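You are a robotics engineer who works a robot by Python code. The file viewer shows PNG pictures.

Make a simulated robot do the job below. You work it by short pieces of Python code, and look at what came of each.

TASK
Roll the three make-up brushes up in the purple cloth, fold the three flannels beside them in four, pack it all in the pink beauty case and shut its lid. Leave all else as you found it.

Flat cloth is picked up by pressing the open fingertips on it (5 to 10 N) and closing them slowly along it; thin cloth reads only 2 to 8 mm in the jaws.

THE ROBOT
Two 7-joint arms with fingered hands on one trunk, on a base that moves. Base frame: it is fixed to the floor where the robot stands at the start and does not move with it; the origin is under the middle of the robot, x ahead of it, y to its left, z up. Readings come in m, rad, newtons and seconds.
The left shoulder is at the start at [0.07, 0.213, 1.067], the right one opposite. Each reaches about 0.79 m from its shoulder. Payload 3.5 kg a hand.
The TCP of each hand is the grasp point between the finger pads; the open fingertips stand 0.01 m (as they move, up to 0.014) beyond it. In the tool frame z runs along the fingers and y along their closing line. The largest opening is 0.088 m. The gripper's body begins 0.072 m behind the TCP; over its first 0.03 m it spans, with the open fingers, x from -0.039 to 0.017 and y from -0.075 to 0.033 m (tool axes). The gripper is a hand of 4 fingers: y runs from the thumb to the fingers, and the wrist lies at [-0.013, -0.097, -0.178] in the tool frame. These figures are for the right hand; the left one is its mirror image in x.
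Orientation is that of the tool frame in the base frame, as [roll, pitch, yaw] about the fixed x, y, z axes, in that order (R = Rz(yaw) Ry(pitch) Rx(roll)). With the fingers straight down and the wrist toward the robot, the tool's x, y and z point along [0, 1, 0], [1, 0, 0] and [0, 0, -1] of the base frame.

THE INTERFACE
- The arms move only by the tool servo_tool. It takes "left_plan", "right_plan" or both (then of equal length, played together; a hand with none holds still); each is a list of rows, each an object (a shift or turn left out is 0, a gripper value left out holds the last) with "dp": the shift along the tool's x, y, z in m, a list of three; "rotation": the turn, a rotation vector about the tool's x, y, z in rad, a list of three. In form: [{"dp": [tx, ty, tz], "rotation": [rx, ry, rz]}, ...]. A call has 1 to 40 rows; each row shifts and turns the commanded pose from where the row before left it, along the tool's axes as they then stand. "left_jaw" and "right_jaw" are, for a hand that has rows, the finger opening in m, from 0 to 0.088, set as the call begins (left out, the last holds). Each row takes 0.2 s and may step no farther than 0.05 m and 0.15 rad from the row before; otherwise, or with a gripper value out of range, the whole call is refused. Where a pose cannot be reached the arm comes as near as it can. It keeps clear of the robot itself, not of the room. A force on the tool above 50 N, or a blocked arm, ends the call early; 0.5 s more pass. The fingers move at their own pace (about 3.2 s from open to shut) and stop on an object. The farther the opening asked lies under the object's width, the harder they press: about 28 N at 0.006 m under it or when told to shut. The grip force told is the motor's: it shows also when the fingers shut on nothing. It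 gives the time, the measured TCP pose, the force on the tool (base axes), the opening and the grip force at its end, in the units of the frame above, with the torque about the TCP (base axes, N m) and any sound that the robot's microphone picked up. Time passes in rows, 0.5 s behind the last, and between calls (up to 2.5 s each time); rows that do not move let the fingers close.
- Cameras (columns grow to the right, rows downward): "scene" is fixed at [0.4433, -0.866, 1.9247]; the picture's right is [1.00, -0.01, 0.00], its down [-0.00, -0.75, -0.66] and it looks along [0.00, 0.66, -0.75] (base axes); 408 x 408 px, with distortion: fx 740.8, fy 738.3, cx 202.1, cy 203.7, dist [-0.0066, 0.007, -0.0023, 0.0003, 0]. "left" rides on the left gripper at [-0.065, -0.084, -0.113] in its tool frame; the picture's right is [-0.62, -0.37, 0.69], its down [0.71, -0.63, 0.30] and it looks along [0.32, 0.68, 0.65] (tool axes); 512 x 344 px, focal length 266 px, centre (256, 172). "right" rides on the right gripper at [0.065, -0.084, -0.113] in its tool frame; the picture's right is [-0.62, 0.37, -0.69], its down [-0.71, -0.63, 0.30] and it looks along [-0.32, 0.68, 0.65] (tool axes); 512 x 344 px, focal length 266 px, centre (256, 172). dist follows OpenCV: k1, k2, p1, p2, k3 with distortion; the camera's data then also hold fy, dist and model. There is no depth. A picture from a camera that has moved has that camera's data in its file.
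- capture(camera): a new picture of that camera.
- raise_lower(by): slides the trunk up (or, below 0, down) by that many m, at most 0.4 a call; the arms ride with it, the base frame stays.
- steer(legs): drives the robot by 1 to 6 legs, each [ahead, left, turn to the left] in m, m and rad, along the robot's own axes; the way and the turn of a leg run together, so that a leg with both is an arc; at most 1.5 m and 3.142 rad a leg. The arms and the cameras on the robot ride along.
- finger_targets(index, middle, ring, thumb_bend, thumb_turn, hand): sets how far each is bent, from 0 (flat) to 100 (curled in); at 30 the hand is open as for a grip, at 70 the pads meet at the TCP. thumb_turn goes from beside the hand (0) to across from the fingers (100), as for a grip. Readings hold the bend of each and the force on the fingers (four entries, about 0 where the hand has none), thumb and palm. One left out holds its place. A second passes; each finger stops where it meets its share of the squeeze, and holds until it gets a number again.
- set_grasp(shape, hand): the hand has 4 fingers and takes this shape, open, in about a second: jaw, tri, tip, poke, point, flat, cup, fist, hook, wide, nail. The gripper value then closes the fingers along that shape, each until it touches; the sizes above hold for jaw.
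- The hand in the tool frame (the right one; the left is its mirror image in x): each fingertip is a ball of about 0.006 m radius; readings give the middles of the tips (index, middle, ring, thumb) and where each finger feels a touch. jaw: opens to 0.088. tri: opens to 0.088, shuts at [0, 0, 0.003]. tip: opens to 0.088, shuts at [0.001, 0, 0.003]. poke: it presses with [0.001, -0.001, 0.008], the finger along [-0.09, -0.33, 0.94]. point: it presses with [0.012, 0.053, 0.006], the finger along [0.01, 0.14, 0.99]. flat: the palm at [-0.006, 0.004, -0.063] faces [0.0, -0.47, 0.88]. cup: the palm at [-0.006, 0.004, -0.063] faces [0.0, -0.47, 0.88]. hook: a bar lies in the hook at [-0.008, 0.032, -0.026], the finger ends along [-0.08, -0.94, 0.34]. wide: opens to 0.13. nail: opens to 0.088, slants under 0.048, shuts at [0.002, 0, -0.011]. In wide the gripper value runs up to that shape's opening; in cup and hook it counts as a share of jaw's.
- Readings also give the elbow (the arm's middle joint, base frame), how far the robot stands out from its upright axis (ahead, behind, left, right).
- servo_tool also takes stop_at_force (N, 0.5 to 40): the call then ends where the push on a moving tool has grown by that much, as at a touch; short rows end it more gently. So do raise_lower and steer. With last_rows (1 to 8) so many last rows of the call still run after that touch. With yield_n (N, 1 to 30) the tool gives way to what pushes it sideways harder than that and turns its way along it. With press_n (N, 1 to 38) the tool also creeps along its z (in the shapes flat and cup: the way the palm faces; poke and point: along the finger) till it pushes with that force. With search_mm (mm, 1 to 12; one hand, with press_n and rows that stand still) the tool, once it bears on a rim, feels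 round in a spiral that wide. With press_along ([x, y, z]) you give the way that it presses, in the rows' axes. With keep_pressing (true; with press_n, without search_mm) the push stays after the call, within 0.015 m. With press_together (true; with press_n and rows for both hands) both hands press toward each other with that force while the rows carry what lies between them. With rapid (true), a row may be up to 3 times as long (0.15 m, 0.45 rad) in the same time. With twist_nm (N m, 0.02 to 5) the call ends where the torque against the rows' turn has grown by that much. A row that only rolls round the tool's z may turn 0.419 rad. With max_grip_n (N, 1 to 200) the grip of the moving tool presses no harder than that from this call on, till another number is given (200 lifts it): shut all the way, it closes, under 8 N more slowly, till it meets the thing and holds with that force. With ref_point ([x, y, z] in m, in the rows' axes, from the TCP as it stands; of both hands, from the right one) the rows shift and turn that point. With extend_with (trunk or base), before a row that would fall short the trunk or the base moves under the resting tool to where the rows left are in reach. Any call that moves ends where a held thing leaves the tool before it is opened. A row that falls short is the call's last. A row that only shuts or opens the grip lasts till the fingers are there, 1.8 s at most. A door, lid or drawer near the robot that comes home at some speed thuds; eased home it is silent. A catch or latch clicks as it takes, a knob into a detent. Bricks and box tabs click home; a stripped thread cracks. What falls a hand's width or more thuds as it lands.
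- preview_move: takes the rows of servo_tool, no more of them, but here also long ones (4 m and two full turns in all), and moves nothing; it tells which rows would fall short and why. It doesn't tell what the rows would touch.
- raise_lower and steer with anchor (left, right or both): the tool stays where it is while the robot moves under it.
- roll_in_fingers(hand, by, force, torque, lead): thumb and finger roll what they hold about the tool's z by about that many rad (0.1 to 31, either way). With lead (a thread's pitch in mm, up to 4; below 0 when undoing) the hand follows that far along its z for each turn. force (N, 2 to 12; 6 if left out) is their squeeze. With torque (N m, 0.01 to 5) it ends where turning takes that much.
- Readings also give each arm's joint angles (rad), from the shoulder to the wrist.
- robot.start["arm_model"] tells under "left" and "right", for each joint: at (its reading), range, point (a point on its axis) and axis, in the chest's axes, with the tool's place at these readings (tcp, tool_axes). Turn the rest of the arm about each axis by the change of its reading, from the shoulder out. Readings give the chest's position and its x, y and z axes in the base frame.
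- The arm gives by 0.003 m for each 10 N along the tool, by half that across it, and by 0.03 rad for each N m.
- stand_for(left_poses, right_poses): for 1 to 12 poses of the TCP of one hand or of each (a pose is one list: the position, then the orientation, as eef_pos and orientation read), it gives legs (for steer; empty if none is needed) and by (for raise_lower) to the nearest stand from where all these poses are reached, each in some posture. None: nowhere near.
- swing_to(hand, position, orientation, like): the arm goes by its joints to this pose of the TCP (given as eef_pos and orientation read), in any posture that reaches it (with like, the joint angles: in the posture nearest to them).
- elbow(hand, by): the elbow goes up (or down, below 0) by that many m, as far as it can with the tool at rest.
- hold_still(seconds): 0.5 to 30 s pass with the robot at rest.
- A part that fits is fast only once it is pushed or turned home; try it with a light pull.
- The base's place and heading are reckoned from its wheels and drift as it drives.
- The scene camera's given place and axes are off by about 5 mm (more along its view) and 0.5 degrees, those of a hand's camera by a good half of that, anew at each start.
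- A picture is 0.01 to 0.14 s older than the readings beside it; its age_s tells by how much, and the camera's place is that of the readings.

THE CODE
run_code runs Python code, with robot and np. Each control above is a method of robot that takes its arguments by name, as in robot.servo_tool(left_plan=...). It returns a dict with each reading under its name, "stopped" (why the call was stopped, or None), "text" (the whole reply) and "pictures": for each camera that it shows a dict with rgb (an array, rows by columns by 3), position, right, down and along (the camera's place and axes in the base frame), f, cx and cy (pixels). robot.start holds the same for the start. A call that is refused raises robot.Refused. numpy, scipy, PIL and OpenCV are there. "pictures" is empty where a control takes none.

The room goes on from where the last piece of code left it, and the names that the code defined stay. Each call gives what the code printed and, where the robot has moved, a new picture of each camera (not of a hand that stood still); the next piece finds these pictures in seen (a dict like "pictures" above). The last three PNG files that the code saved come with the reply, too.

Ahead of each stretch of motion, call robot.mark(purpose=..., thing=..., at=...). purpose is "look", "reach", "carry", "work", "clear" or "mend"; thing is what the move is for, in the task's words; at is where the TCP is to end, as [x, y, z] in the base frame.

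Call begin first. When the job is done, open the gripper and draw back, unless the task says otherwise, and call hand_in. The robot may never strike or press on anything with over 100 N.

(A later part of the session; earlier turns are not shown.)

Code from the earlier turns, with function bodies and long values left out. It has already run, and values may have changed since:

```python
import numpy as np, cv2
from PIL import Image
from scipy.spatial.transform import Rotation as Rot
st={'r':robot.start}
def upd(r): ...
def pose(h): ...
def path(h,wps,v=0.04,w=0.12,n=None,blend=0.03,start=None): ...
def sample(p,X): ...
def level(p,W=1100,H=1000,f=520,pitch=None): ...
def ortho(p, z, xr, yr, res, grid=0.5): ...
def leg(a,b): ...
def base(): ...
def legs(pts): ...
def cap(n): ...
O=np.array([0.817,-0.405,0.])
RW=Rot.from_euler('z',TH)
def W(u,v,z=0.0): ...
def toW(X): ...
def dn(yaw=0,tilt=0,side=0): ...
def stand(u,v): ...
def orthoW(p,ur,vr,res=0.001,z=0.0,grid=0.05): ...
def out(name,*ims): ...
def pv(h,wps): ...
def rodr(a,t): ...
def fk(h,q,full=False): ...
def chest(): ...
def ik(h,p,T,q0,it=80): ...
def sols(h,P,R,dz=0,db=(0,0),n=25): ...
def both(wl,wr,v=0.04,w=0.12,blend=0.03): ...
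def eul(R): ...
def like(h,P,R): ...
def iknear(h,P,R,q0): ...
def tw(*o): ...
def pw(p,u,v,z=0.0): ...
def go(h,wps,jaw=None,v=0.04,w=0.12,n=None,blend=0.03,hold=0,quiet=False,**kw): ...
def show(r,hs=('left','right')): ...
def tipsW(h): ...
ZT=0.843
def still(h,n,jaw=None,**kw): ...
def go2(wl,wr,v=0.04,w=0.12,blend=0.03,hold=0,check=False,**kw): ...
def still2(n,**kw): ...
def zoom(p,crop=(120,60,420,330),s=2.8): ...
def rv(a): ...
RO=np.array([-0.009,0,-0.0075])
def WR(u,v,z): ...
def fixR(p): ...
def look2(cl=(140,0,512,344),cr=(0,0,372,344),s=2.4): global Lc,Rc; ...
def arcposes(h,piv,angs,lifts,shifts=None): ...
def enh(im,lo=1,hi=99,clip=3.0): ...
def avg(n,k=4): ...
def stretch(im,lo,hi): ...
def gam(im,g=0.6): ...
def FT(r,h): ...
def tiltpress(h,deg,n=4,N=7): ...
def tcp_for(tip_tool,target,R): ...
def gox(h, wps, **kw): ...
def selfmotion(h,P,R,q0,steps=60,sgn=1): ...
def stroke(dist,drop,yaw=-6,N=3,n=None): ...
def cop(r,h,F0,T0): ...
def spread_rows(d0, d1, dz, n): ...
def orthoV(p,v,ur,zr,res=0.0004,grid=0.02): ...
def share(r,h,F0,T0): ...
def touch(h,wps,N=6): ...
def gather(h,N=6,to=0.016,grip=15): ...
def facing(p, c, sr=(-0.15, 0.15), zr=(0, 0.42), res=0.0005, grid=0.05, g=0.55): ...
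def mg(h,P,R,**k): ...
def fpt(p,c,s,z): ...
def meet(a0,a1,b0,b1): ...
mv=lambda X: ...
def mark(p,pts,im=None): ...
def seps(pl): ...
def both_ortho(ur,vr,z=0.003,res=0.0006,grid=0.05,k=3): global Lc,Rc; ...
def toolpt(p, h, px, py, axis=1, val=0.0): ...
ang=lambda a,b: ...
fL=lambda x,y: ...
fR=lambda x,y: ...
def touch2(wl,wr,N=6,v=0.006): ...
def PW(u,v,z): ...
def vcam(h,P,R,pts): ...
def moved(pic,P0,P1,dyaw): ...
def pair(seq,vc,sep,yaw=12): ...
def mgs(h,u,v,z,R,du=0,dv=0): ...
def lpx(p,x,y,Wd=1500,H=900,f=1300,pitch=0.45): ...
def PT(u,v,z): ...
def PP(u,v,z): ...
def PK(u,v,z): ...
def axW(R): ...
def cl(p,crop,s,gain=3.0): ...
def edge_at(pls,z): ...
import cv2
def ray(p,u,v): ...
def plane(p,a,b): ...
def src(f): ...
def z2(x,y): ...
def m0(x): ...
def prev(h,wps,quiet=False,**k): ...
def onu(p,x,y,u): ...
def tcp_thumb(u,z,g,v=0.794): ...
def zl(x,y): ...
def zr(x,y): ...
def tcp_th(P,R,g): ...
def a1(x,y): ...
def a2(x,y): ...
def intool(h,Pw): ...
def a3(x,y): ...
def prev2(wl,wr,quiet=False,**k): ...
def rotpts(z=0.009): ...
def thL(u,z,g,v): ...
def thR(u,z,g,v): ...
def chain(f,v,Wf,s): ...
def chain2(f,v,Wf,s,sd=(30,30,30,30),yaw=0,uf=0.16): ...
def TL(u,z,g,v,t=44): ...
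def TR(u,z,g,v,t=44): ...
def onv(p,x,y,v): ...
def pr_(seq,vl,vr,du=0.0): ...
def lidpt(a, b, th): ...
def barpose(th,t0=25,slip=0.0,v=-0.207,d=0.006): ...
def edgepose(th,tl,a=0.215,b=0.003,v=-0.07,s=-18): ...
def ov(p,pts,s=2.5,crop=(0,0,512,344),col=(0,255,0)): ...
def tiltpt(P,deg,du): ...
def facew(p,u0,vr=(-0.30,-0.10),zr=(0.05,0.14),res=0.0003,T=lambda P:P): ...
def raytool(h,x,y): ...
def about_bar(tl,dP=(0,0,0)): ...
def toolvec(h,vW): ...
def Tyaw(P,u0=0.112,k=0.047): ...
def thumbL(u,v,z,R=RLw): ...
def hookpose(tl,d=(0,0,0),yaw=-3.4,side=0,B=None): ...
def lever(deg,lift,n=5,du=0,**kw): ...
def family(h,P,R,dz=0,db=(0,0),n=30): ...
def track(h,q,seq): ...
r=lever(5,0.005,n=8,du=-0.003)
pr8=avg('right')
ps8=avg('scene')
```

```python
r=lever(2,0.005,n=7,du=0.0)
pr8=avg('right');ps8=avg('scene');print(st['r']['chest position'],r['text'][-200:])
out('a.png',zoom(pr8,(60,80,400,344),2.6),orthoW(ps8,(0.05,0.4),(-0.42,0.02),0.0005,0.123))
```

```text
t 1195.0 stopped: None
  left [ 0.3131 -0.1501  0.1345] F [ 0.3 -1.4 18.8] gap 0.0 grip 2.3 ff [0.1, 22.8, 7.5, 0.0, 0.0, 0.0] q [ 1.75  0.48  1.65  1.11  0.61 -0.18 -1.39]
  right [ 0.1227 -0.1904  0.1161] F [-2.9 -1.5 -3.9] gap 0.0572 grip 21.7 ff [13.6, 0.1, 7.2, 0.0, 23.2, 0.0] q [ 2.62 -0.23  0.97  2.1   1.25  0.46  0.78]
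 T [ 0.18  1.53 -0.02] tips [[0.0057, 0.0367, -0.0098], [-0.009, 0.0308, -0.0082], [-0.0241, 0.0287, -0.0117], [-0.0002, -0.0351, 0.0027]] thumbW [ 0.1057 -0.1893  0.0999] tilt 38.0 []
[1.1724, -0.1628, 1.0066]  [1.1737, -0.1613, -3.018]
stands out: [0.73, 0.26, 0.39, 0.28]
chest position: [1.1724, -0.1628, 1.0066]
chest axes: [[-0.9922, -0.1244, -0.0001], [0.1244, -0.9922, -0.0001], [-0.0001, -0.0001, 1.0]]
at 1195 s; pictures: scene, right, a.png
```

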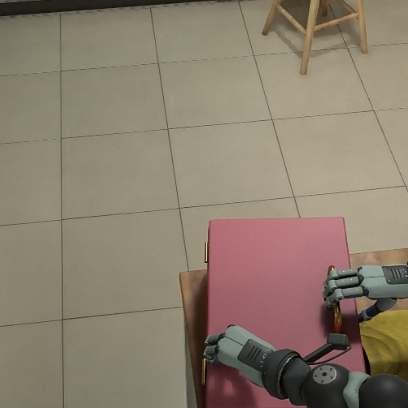

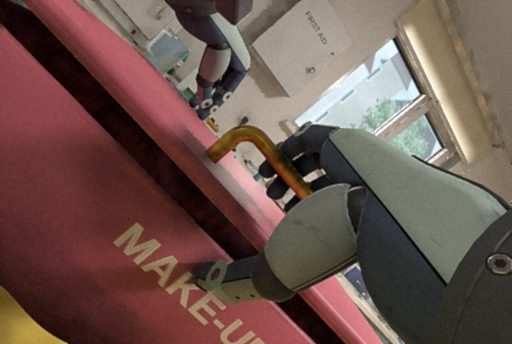

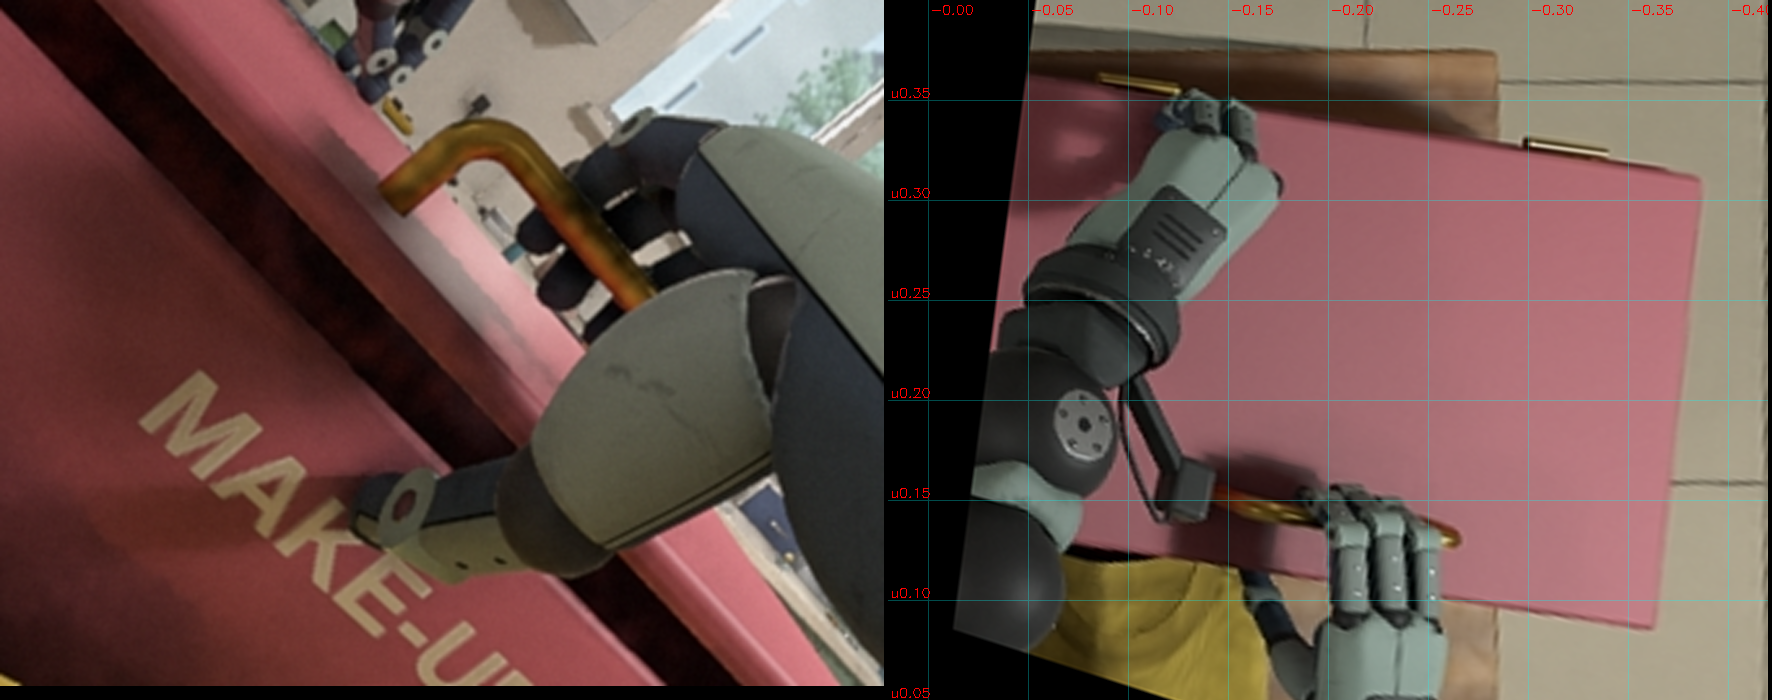

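```python
robot.mark(purpose='work',thing='lid of the pink beauty case',at=list(pose('right')[0]))
r=upd(robot.finger_targets(thumb_bend=25,hand='right'));show(r)
print(r['right_fingertips'],r.get('right_touch'))
pr8=avg('right');ps8=avg('scene');pl8=avg('left')
p0,R0=pose('right');Bnow=toW(p0+R0.apply([-0.008,0.031,-0.025]))-RO;print('bar',Bnow)
out('a.png',zoom(pr8,(60,80,400,344),2.6),orthoW(ps8,(0.05,0.4),(-0.42,0.02),0.0005,0.123))
```

```text
t 1196.8 stopped: None
  left [ 0.3118 -0.1507  0.1347] F [-2.9 -0.9 19.1] gap 0.0 grip 2.9 ff [0.0, 18.0, 5.0, 0.0, 0.1, 0.0] q [ 1.75  0.48  1.65  1.11  0.61 -0.18 -1.39]
  right [ 0.1255 -0.1903  0.1225] F [ 2.7  0.3 -1.6] gap 0.0794 grip 0.7 ff [0.1, 0.7, 1.7, 0.0, 0.0, 0.0] q [ 2.63 -0.26  0.96  2.1   1.28  0.48  0.82]
[[0.0057, 0.0367, -0.0098], [-0.009, 0.0308, -0.0082], [-0.0237, 0.0303, -0.0107], [-0.0046, -0.0576, -0.0021]] [None, [-0.0082, 0.0282, -0.0129], [-0.024, 0.0275, -0.0142], None]
bar [ 0.1414 -0.1989  0.1691]
at 1198 s; pictures: scene, right, a.png
```

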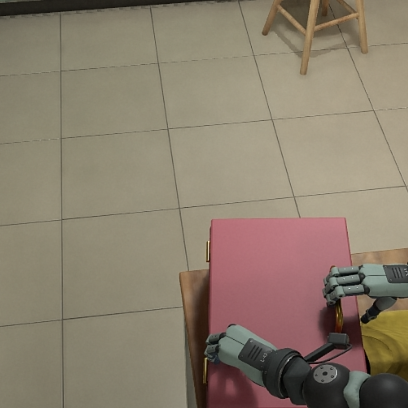

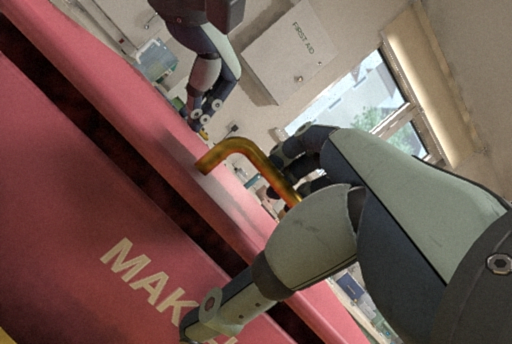

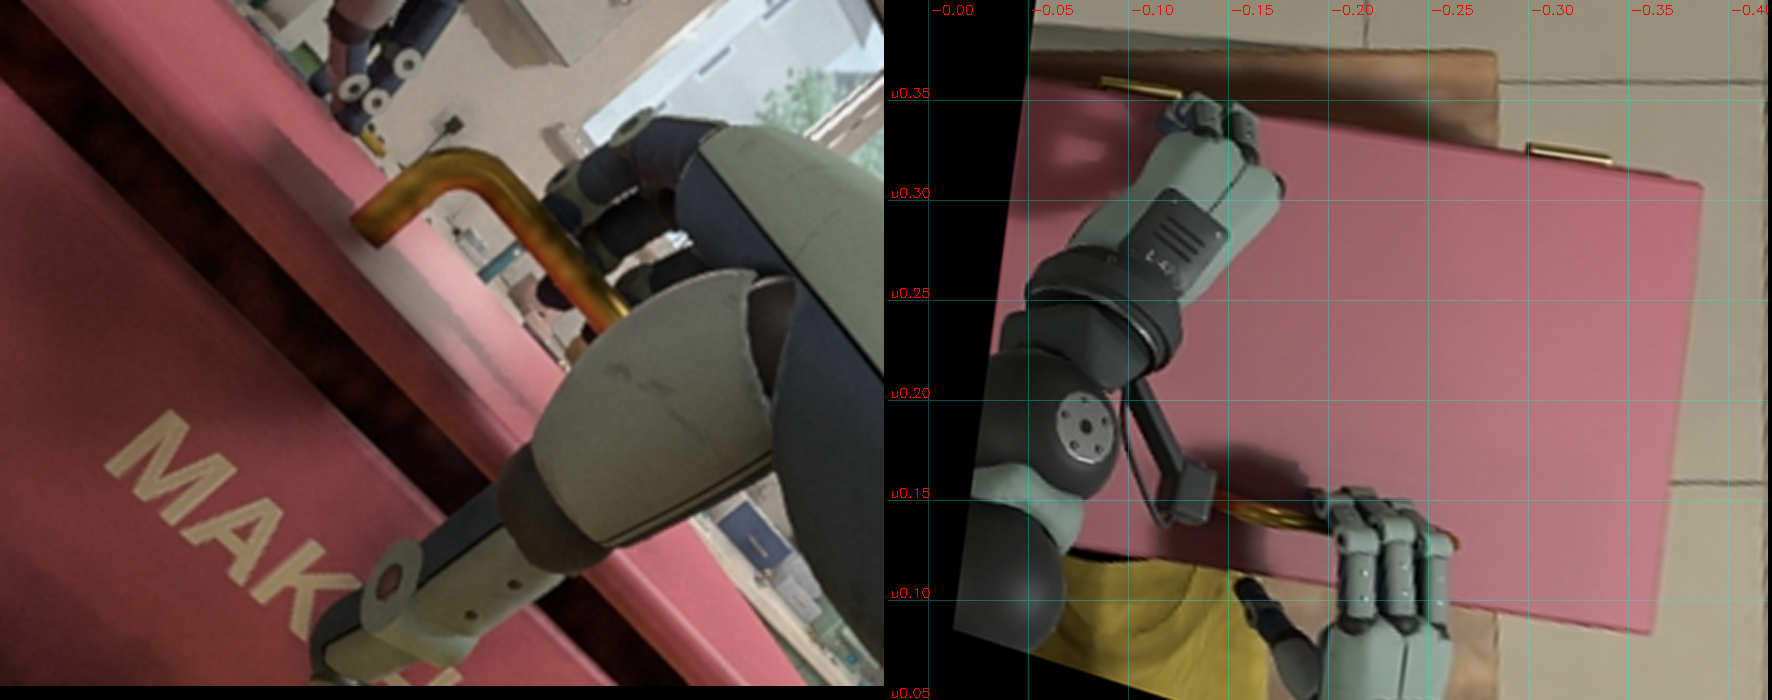

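```python
p0,R0=pose('right');b0=np.array([-0.008,0.022,-0.021]);b1=np.array([-0.008,0.031,-0.026])
B0=p0+R0.apply(b0);print(toW(B0)-RO)
PSI=-8.6;eu=np.array([np.cos(np.radians(PSI)),np.sin(np.radians(PSI)),0]);ev=np.array([-eu[1],eu[0],0])
R1=dn(PSI,12,0);ps=[]
for k,(f,gg,h) in enumerate([(0.3,0.25,0.1),(0.6,0.7,0.4),(1,1,1)]):
    R=R0*Rot.from_rotvec((R0.inv()*R1).as_rotvec()*f)
    ps.append((B0+RW.apply(eu*0.005*h+[0,0,0.02*h])-R.apply(b0+(b1-b0)*gg),R))
t=prev('right',ps,v=0.008,w=0.06,blend=0.003)
if 'every row' in t:
    r=go('right',ps,v=0.008,w=0.06,blend=0.003,hold=1);show(r,['left'])
    print(r['right_fingertips'],r.get('right_touch'))
    pr8=avg('right');ps8=avg('scene');pl8=avg('left')
    out('a.png',zoom(pr8,(0,0,400,344),2.2),orthoW(ps8,(0.05,0.4),(-0.42,0.02),0.0005,0.123))
```

```text
[ 0.1372 -0.1987  0.1602]
11 every row is in reach
t 1201.5 stopped: None
  right [ 0.1126 -0.1872  0.1388] F [11.5  0.2 -5.5] gap 0.0802 grip 6.0 ff [1.1, 3.7, 7.6, 0.0, 0.1, 0.0] q [ 2.63 -0.04  1.08  1.8   1.14 -0.13  0.33]
t 1201.5 stopped: None
  left [ 0.3127 -0.1515  0.1351] F [-4.  -1.7 19.3] gap 0.0 grip 3.3 ff [0.1, 17.8, 4.9, 0.0, 0.0, 0.0] q [ 1.75  0.49  1.66  1.12  0.61 -0.18 -1.38]
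[[0.0063, 0.0367, -0.0093], [-0.0078, 0.0329, -0.0069], [-0.0246, 0.034, -0.0097], [-0.0046, -0.0576, -0.0021]] [[0.0064, 0.0328, -0.0114], [-0.008, 0.0305, -0.0114], [-0.0239, 0.0315, -0.0115], None]
at 1202 s; pictures: scene, right, a.png
```

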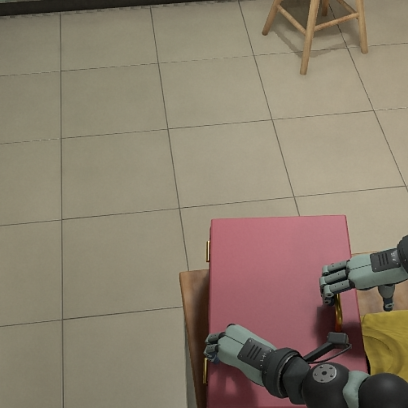

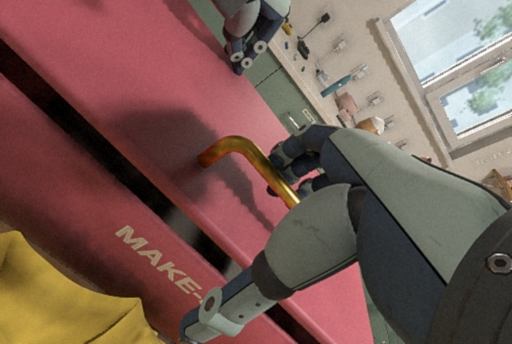

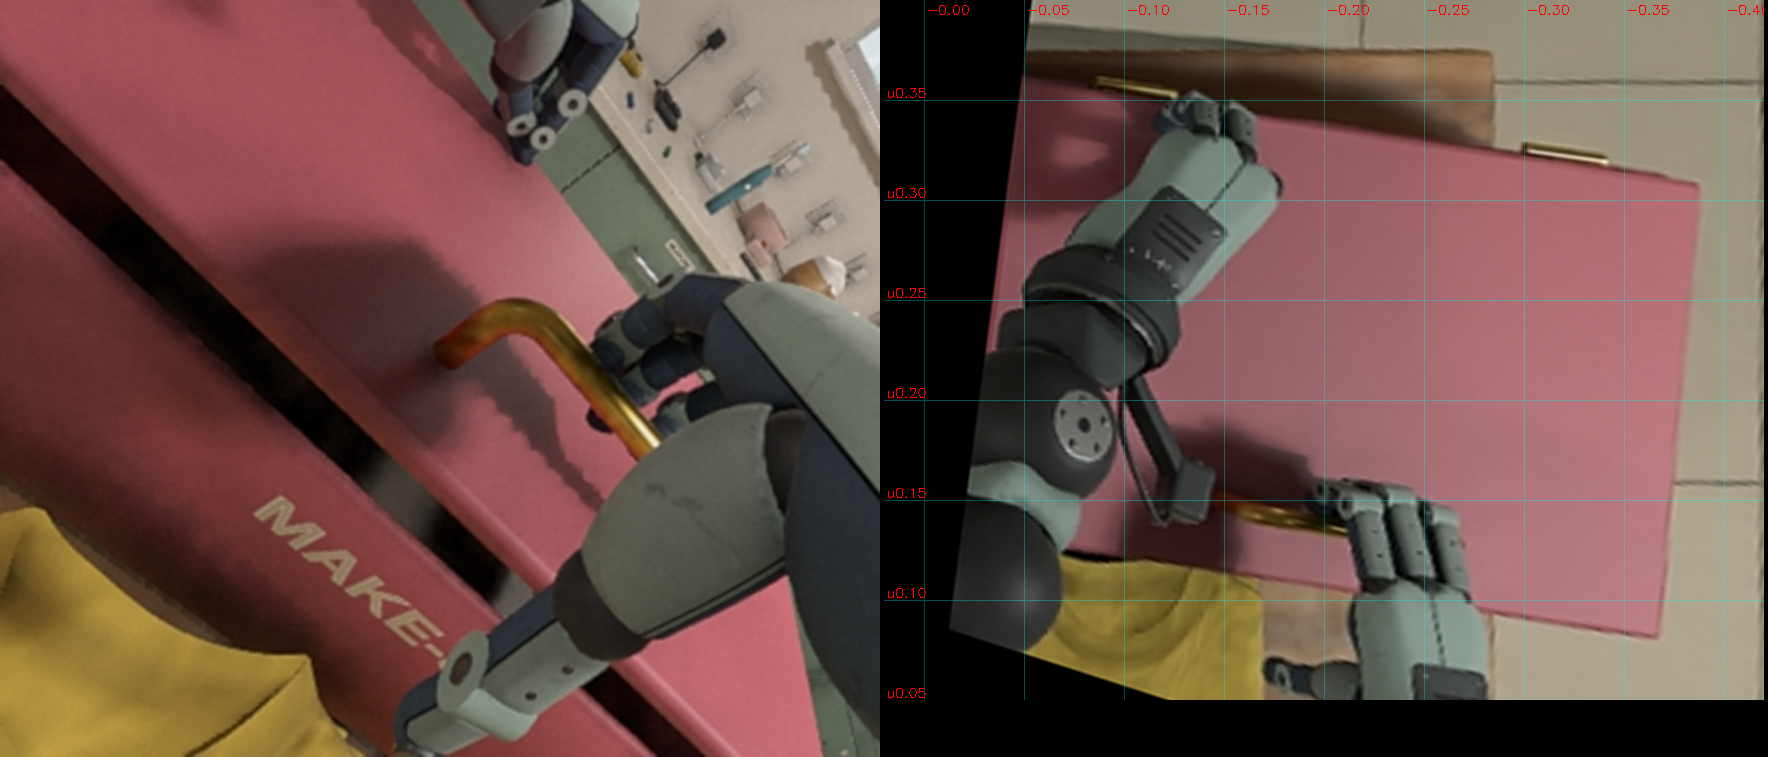

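```python
p0,R0=pose('right')
ps=[(p0+RW.apply(eu*0.004+[0,0,0.004]),R0),(p0+RW.apply(eu*0.0095+[0,0,0.022]),R0)]
r=go('right',ps,v=0.004,blend=0.003,hold=1);show(r,['left'])
print(r['right_fingertips'],r.get('right_touch'))
pr8=avg('right');ps8=avg('scene');pl8=avg('left')
out('a.png',zoom(pr8,(0,0,400,344),2.2),orthoW(ps8,(0.05,0.4),(-0.42,0.02),0.0005,0.123))
```

```text
t 1203.6 stopped: None
  right [ 0.1209 -0.1883  0.1605] F [ 8.7 -0.3 -6.9] gap 0.0794 grip 5.5 ff [0.5, 3.2, 7.0, 0.0, 0.0, 0.0] q [ 2.65 -0.04  1.07  1.73  1.14 -0.18  0.26]
t 1203.6 stopped: None
  left [ 0.3132 -0.1503  0.1368] F [-1.1 -0.6 19.6] gap 0.0 grip 5.2 ff [10.8, 16.0, 0.0, 0.0, 0.0, 0.0] q [ 1.76  0.49  1.66  1.11  0.62 -0.19 -1.38]
[[0.0062, 0.0362, -0.0096], [-0.0079, 0.0317, -0.007], [-0.0234, 0.0333, -0.0099], [-0.0046, -0.0576, -0.0021]] [[0.006, 0.0312, -0.0118], [-0.0079, 0.0299, -0.0106], [-0.0243, 0.0309, -0.012], None]
at 1204 s; pictures: scene, right, a.png
```

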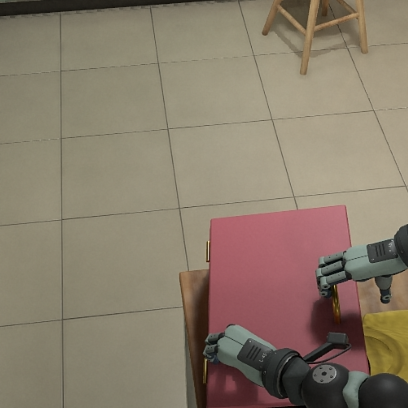

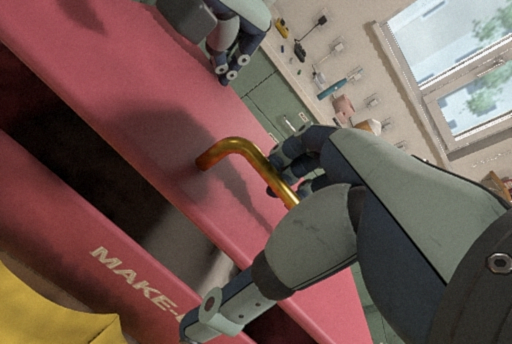

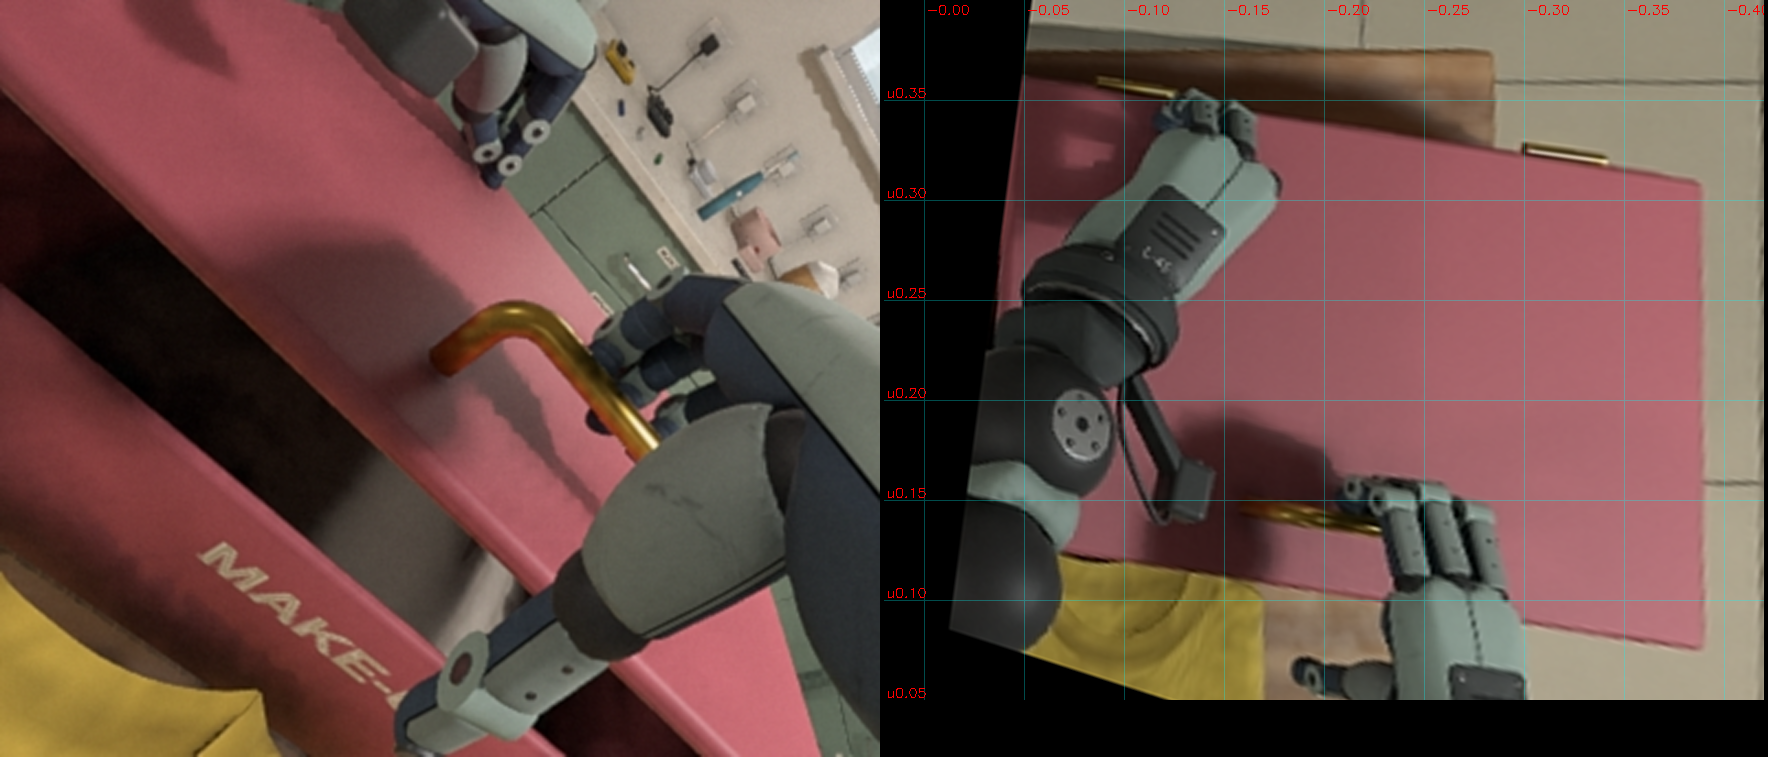

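```python
C0=np.array([0.333,-0.2255,0.118]);ez=np.array([0,0,1.])
def lidP(a,b,th,lat=0.0):
    t=np.radians(th);return C0+ev*lat+a*(-np.cos(t)*eu+np.sin(t)*ez)+b*(np.sin(t)*eu+np.cos(t)*ez)
def edgeL(th,tl,a=0.205,b=0.004,lat=0.115,s=-18,yaw=0): return (W(*lidP(a,b,th,lat)),dn(PSI+yaw,tl,s))
p0,R0=pose('right');print('bar now',toW(p0+R0.apply([-0.008,0.024,-0.016]))-RO,'model',lidP(0.195,0.038,9),lidP(0.195,0.038,11))
pts=[tuple(lidP(0.228,0.0045,10,l)) for l in np.arange(-0.17,0.18,0.02)]+[tuple(lidP(0.223,0,0,l)) for l in np.arange(-0.17,0.18,0.02)]+[tuple(lidP(0.195,0.038,10,l)) for l in np.arange(-0.04,0.05,0.01)]+[tuple(lidP(0.003,0.009,10,l)) for l in np.arange(-0.17,0.18,0.02)]
out('a.png',ov(pr8,pts,2.2))
out1=[(W(0.30,-0.135,0.185),dn(-33,30,-13)),(W(0.18,-0.06,0.235),dn(-22,40,-18)),edgeL(10,48,a=0.275,b=0.035),edgeL(10,50,a=0.262,b=0.004)]
ins=[edgeL(10,50)]
arc=[edgeL(t,tl) for t,tl in ((20,50),(32,50),(45,48),(58,44),(70,40),(82,36),(94,33),(105,32))]
prev('left',out1,v=0.035);prev('left',out1+ins+arc,v=0.04,w=0.14,blend=0.005)
```

```text
bar now [ 0.1489 -0.1993  0.1884] model [ 0.1484 -0.1976  0.186 ] [ 0.1509 -0.198   0.1925]
11 left hand would fall short: row 10 (row 10: joint 4 at its end (1 is at the shoulder); short by 0.003 m and 0.0 rad; the last pose is in reach with the trunk moved by -0.05 m; with extend_with the rob
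20 left hand would fall short: row 9, 19, 20 (row 9: joint 4 at its end (1 is at the shoulder); short by 0.005 m and 0.017 rad; the last pose is in reach with the trunk moved by 0.1 m; with extend_with t
at 1204 s; pictures: scene, a.png
```

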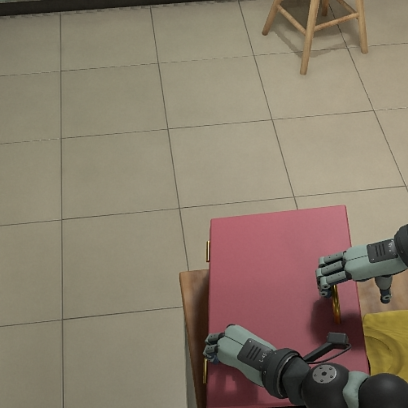

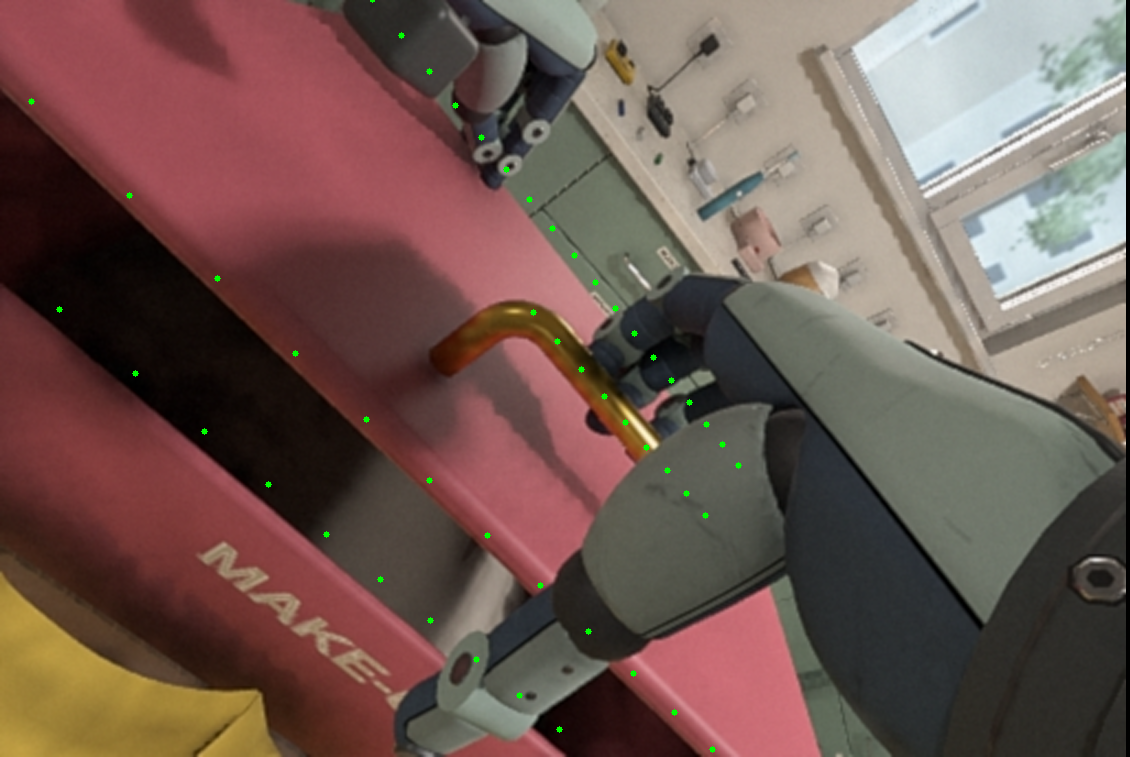

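```python
for yaw,s in ((-12,-18),(-20,-10),(0,-28)):
    out1=[(W(0.30,-0.135,0.185),dn(-33,30,-13)),(W(0.18,-0.06,0.235),dn(-25,40,-18)),edgeL(10,48,a=0.27,b=0.035,yaw=yaw,s=s),edgeL(10,50,a=0.258,b=0.004,yaw=yaw,s=s)]
    ins=[edgeL(10,50,yaw=yaw,s=s)]
    arc=[edgeL(t,tl,yaw=yaw*max(0,1-(t-10)/50),s=s+(-18-s)*min(1,(t-10)/50)) for t,tl in ((20,50),(32,50),(45,48),(58,45),(70,43),(82,42),(94,42),(105,42))]
    print(yaw,s,prev('left',out1+ins+arc,v=0.04,w=0.14,blend=0.005,quiet=True)[:260])
```

```text
-12 -18 every row is in reach
-20 -10 every row is in reach
0 -28 every row is in reach
at 1204 s; pictures: scene
```

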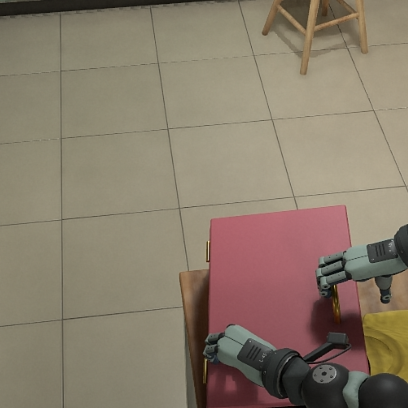

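```python
yaw,s=0,-28
out1=[(W(0.305,-0.14,0.175),dn(-34,29,-13)),(W(0.19,-0.06,0.245),dn(-25,40,-18)),edgeL(10,48,a=0.27,b=0.04,yaw=yaw,s=s),edgeL(10,50,a=0.258,b=0.006,yaw=yaw,s=s)]
pl_=path('left',out1,v=0.028,w=0.1,blend=0.02)
d=pose('right')[1].inv().apply(RW.apply(eu*0.002))
pr_rows=[{'dp':d.tolist()}]+[{'dp':[0,0,0]}]*(len(pl_)-1)
t=robot.preview_move(left_plan=pl_,right_plan=pr_rows)['text'];print(t[:150])
if 'every row' in t:
    robot.mark(purpose='reach',thing='lid of the pink beauty case',at=list(edgeL(10,50,s=s)[0]))
    r=upd(robot.servo_tool(left_plan=pl_,right_plan=pr_rows,left_jaw=0.036));show(r)
    pl8=avg('left');pr8=avg('right');ps8=avg('scene')
    out('a.png',ov(pl8,pts,1.9),ov(pr8,pts,1.9))
    print(tipsW('left'),toW(r['left_elbow']))
```

```text
every row is in reach
left fingertips at the last pose, as now bent (base frame): [[0.709, -0.338, 1.002], [0.696, -0.349, 1.002], [0.698, -0.365, 0.9
t 1207.6 stopped: None
  left [ 0.1023 -0.0745  0.1598] F [ 0.2  0.7 -2.1] gap 0.034 grip 0.1 ff [0.0, 0.1, 0.1, 0.0, 0.0, 0.1] q [ 1.54  1.31  1.79  2.45  0.24  0.6  -1.09]
  right [ 0.1218 -0.189   0.1635] F [0.5 0.1 0.5] gap 0.0753 grip 0.0 ff [0.0, 0.0, 0.0, 0.0, 0.0, 0.0] q [ 2.66 -0.04  1.06  1.73  1.14 -0.18  0.26]
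[[ 0.1179 -0.0837  0.1772]
 [ 0.1249 -0.0723  0.1721]
 [ 0.1287 -0.059   0.1706]
 [ 0.0874 -0.0741  0.1393]] [-0.2107  0.2956  0.1661]
at 1208 s; pictures: scene, right, left, a.png
```

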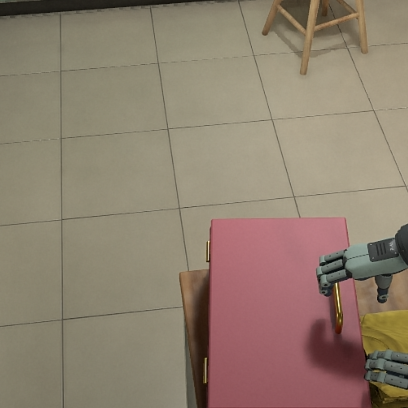

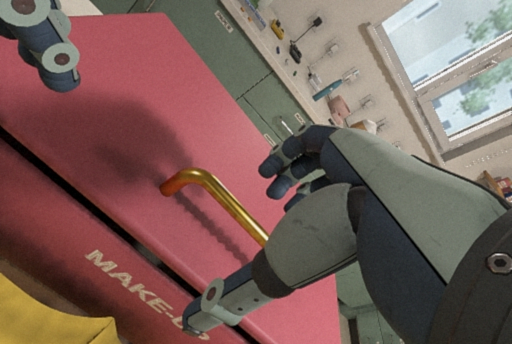

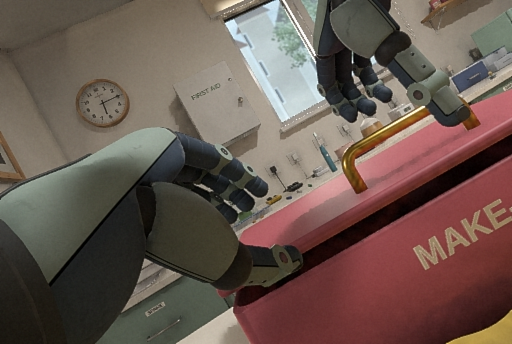

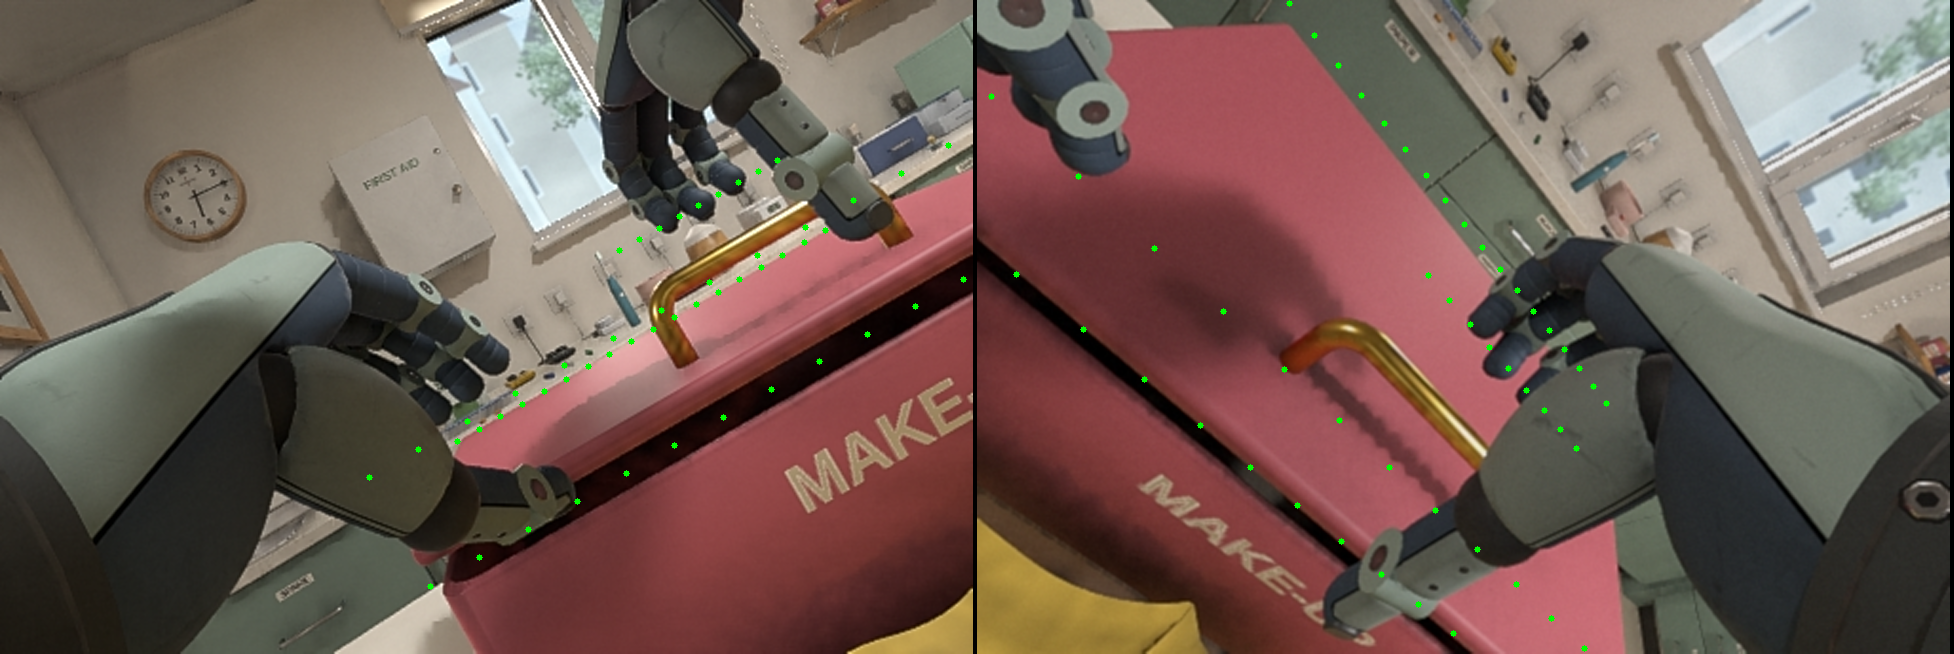

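```python
def faceC(p,a0,lr=(0.2,-0.1),zr=(0.08,0.16),res=0.00025):
    ls=np.arange(lr[0],lr[1],-res);zs=np.arange(zr[1],zr[0],-res);L,Z=np.meshgrid(ls,zs)
    P=C0[None,:]*[1,1,0]-a0*eu+L.reshape(-1,1)*ev+Z.reshape(-1,1)*ez
    X=O+RW.apply(P)+[0,0,ZT]
    im=sample(p,X.reshape(L.shape+(3,))).copy()
    for z in np.arange(zr[0],zr[1],0.01): cv2.line(im,(0,int((zr[1]-z)/res)),(25,int((zr[1]-z)/res)),(0,255,0),1);cv2.putText(im,'%.2f'%z,(27,int((zr[1]-z)/res)+4),0,0.4,(0,255,0),1)
    for l in np.arange(-0.2,0.21,0.05): cv2.putText(im,'|%.2f'%l,(int((lr[0]-l)/res)-2,12),0,0.4,(0,255,0),1)
    return im
Image.fromarray(np.vstack([gam(faceC(pl8,0.223),0.8),gam(faceC(pr8,0.223),0.8)])).save('a.png')
print(tw((pl8,424,268),(pr8,86,257)),(tw((pl8,424,268),(pr8,86,257))[0]-C0)@np.c_[eu,ev,ez])
print((tw((pl8,360,191),(pr8,165,191))[0]-C0)@np.c_[eu,ev,ez])
```

```text
(array([ 0.1122, -0.1474,  0.0795]), [0.0006, 0.0006]) [-0.23    0.0442 -0.0385]
[-0.1974  0.0439  0.0174]
at 1208 s; pictures: a.png
```

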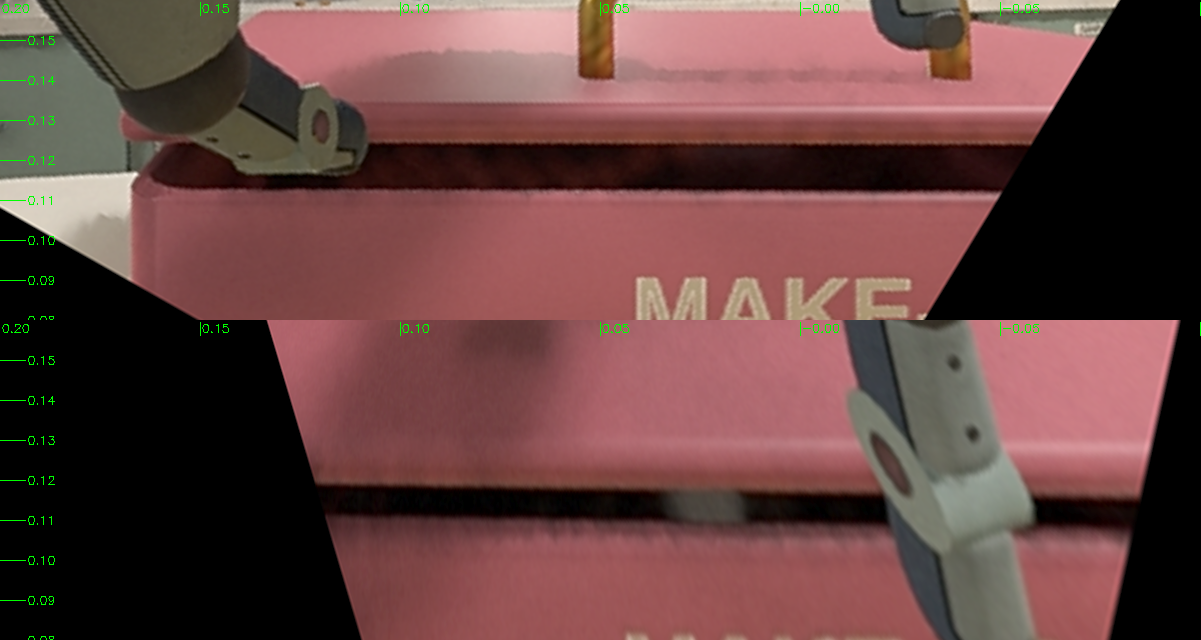

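```python
C0=C0-0.005*eu;C0[2]=0.117
th_t=np.array(st['r']['left_fingertips'][3])
def thC(a,z,tl,lat=0.115,s=-28):
    R=dn(PSI,tl,s);P=C0-a*eu+lat*ev;P[2]=z;return (W(*P)-R.apply(th_t),R)
def thLid(th,tl,a=0.203,b=-0.011,lat=0.115,s=-28):
    R=dn(PSI,tl,s);return (W(*lidP(a,b,th,lat))-R.apply(th_t),R)
wl=[thC(0.247,0.122,56),thC(0.238,0.116,60)]
wl2=[thC(0.230,0.119,60),thC(0.222,0.124,60),thC(0.212,0.131,60),thLid(11,57)]
arc=[thLid(t,tl,a=a,b=b,s=s_) for t,tl,a,b,s_ in ((20,54,0.203,-0.011,-28),(32,51,0.203,-0.01,-25),(45,48,0.201,-0.009,-22),(58,45,0.198,-0.008,-20),(70,42,0.195,-0.007,-18),(82,38,0.19,-0.007,-18),(94,36,0.186,-0.007,-18),(105,35,0.182,-0.007,-18))]
prev('left',wl+wl2+arc,v=0.03,blend=0.003)
wr=[(WR(0.125,-0.22,0.205),dn(-6,12,5)),(WR(0.07,-0.36,0.21),dn(0,15,15))]
t=prev2(wl,wr,v=0.025,blend=0.01)
if 'every row' in t:
    robot.mark(purpose='mend',thing='lid of the pink beauty case',at=list(wl2[-1][0]))
    go2(wl,wr,v=0.025,blend=0.01)
    pl8=avg('left');print(tipsW('left')[3],(tipsW('left')[3]-C0)@np.c_[eu,ev,ez])
    out('a.png',zoom(pl8,(150,100,450,344),3.5))
```

```text
16 left hand would fall short: row 16 (row 16: the arm is stretched; short by 0.011 m and 0.0 rad; the last pose is in reach with the trunk moved by 0.05 m; with extend_with the robot looks for a place f
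every row is in reach
t 1210.7 stopped: None
  left [ 0.1198 -0.0756  0.1398] F [ 0.2  0.8 -2.4] gap 0.034 grip 0.1 ff [0.1, 0.0, 0.0, 0.1, 0.0, 0.0] q [ 1.25  1.27  1.68  2.39 -0.39  0.5  -1.68]
  right [ 0.0594 -0.3599  0.2031] F [0.7 0.6 1. ] gap 0.0751 grip 0.0 ff [0.0, 0.0, 0.1, 0.0, 0.0, 0.0] q [ 2.72  0.96  1.25  2.27  1.18 -0.06 -0.11]
[ 0.1093 -0.0758  0.1168] [-0.2385  0.1145 -0.0002]
at 1211 s; pictures: scene, right, left, a.png
```

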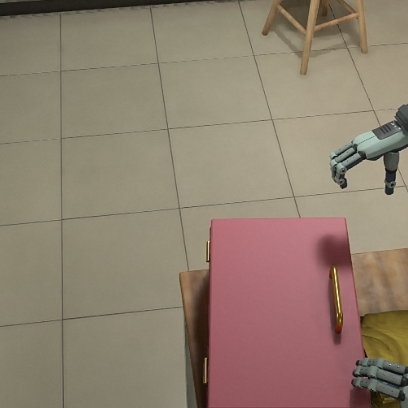

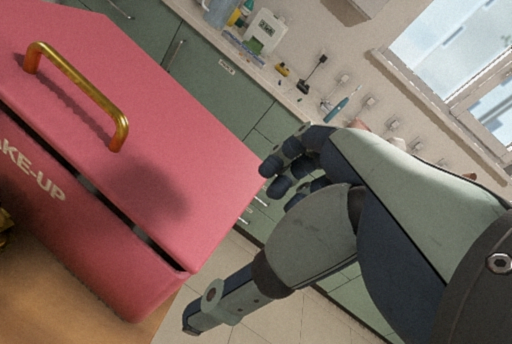

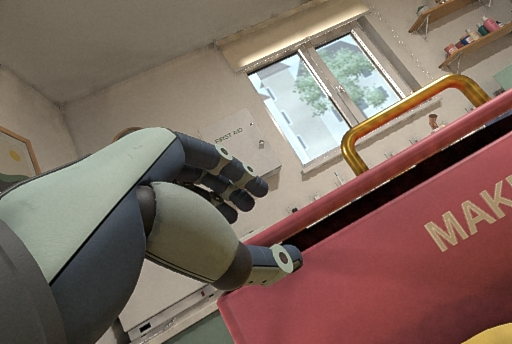

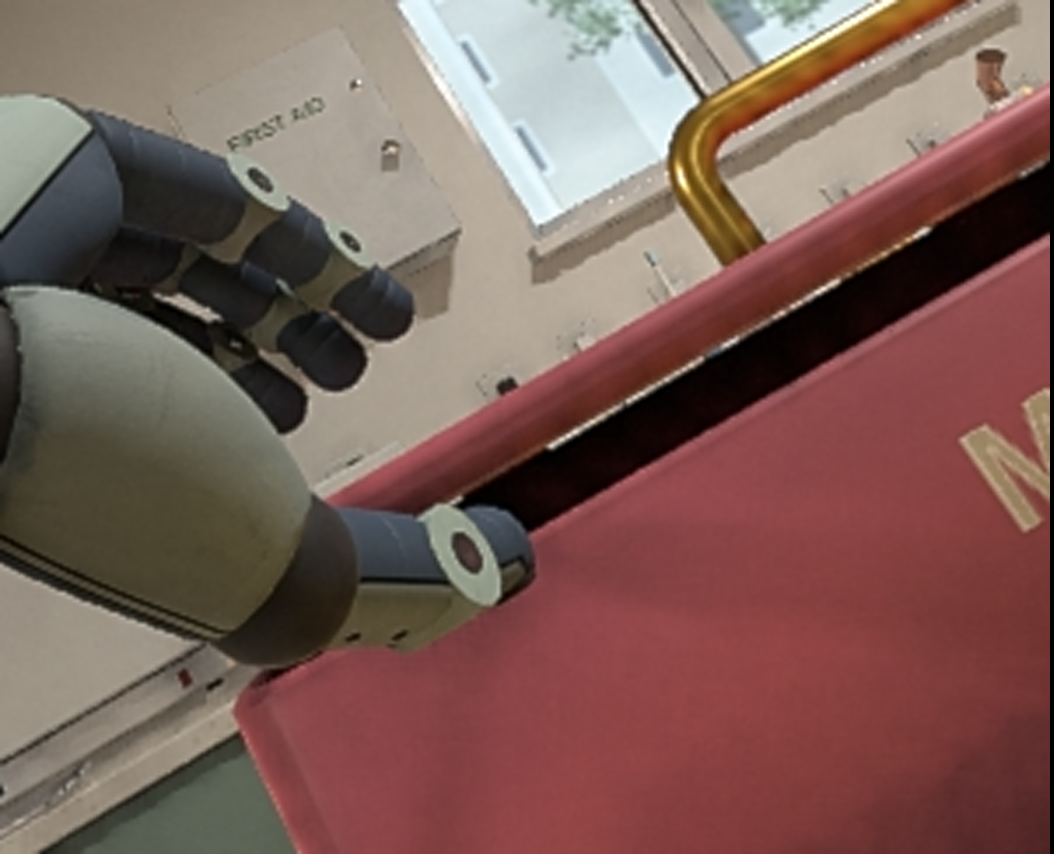

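```python
wl2=[thC(0.230,0.1205,60),thC(0.222,0.125,60),thC(0.212,0.132,60),thLid(11,57),thLid(20,54)]
r=go('left',wl2,v=0.005,blend=0.003,stop_at_force=7,hold=1)
pl8=avg('left');pr8=avg('right');ps8=avg('scene');print(r.get('left_touch'),r['left_fingertips'][3])
pts=[tuple(lidP(0.228,0.0045,20,l)) for l in np.arange(-0.17,0.18,0.02)]+[tuple(lidP(0.224,0,0,l)) for l in np.arange(-0.17,0.18,0.02)]
out('a.png',ov(pl8,pts,1.9),ov(pr8,pts,1.9))
```

```text
t 1212.1 stopped: stopped in row 5 (left hand): the force on the tool changed by as much as was asked; the commanded pose now lies on the row's line, as far along as the tool got
  left [ 0.1268 -0.076   0.142 ] F [ 0.   1.  -2.5] gap 0.0348 grip 0.1 ff [0.1, 0.0, 0.0, 0.1, 0.1, 0.1] q [ 1.28  1.25  1.68  2.36 -0.35  0.5  -1.63]
None [0.0001, -0.0232, 0.0014]
at 1212 s; pictures: scene, left, a.png
```

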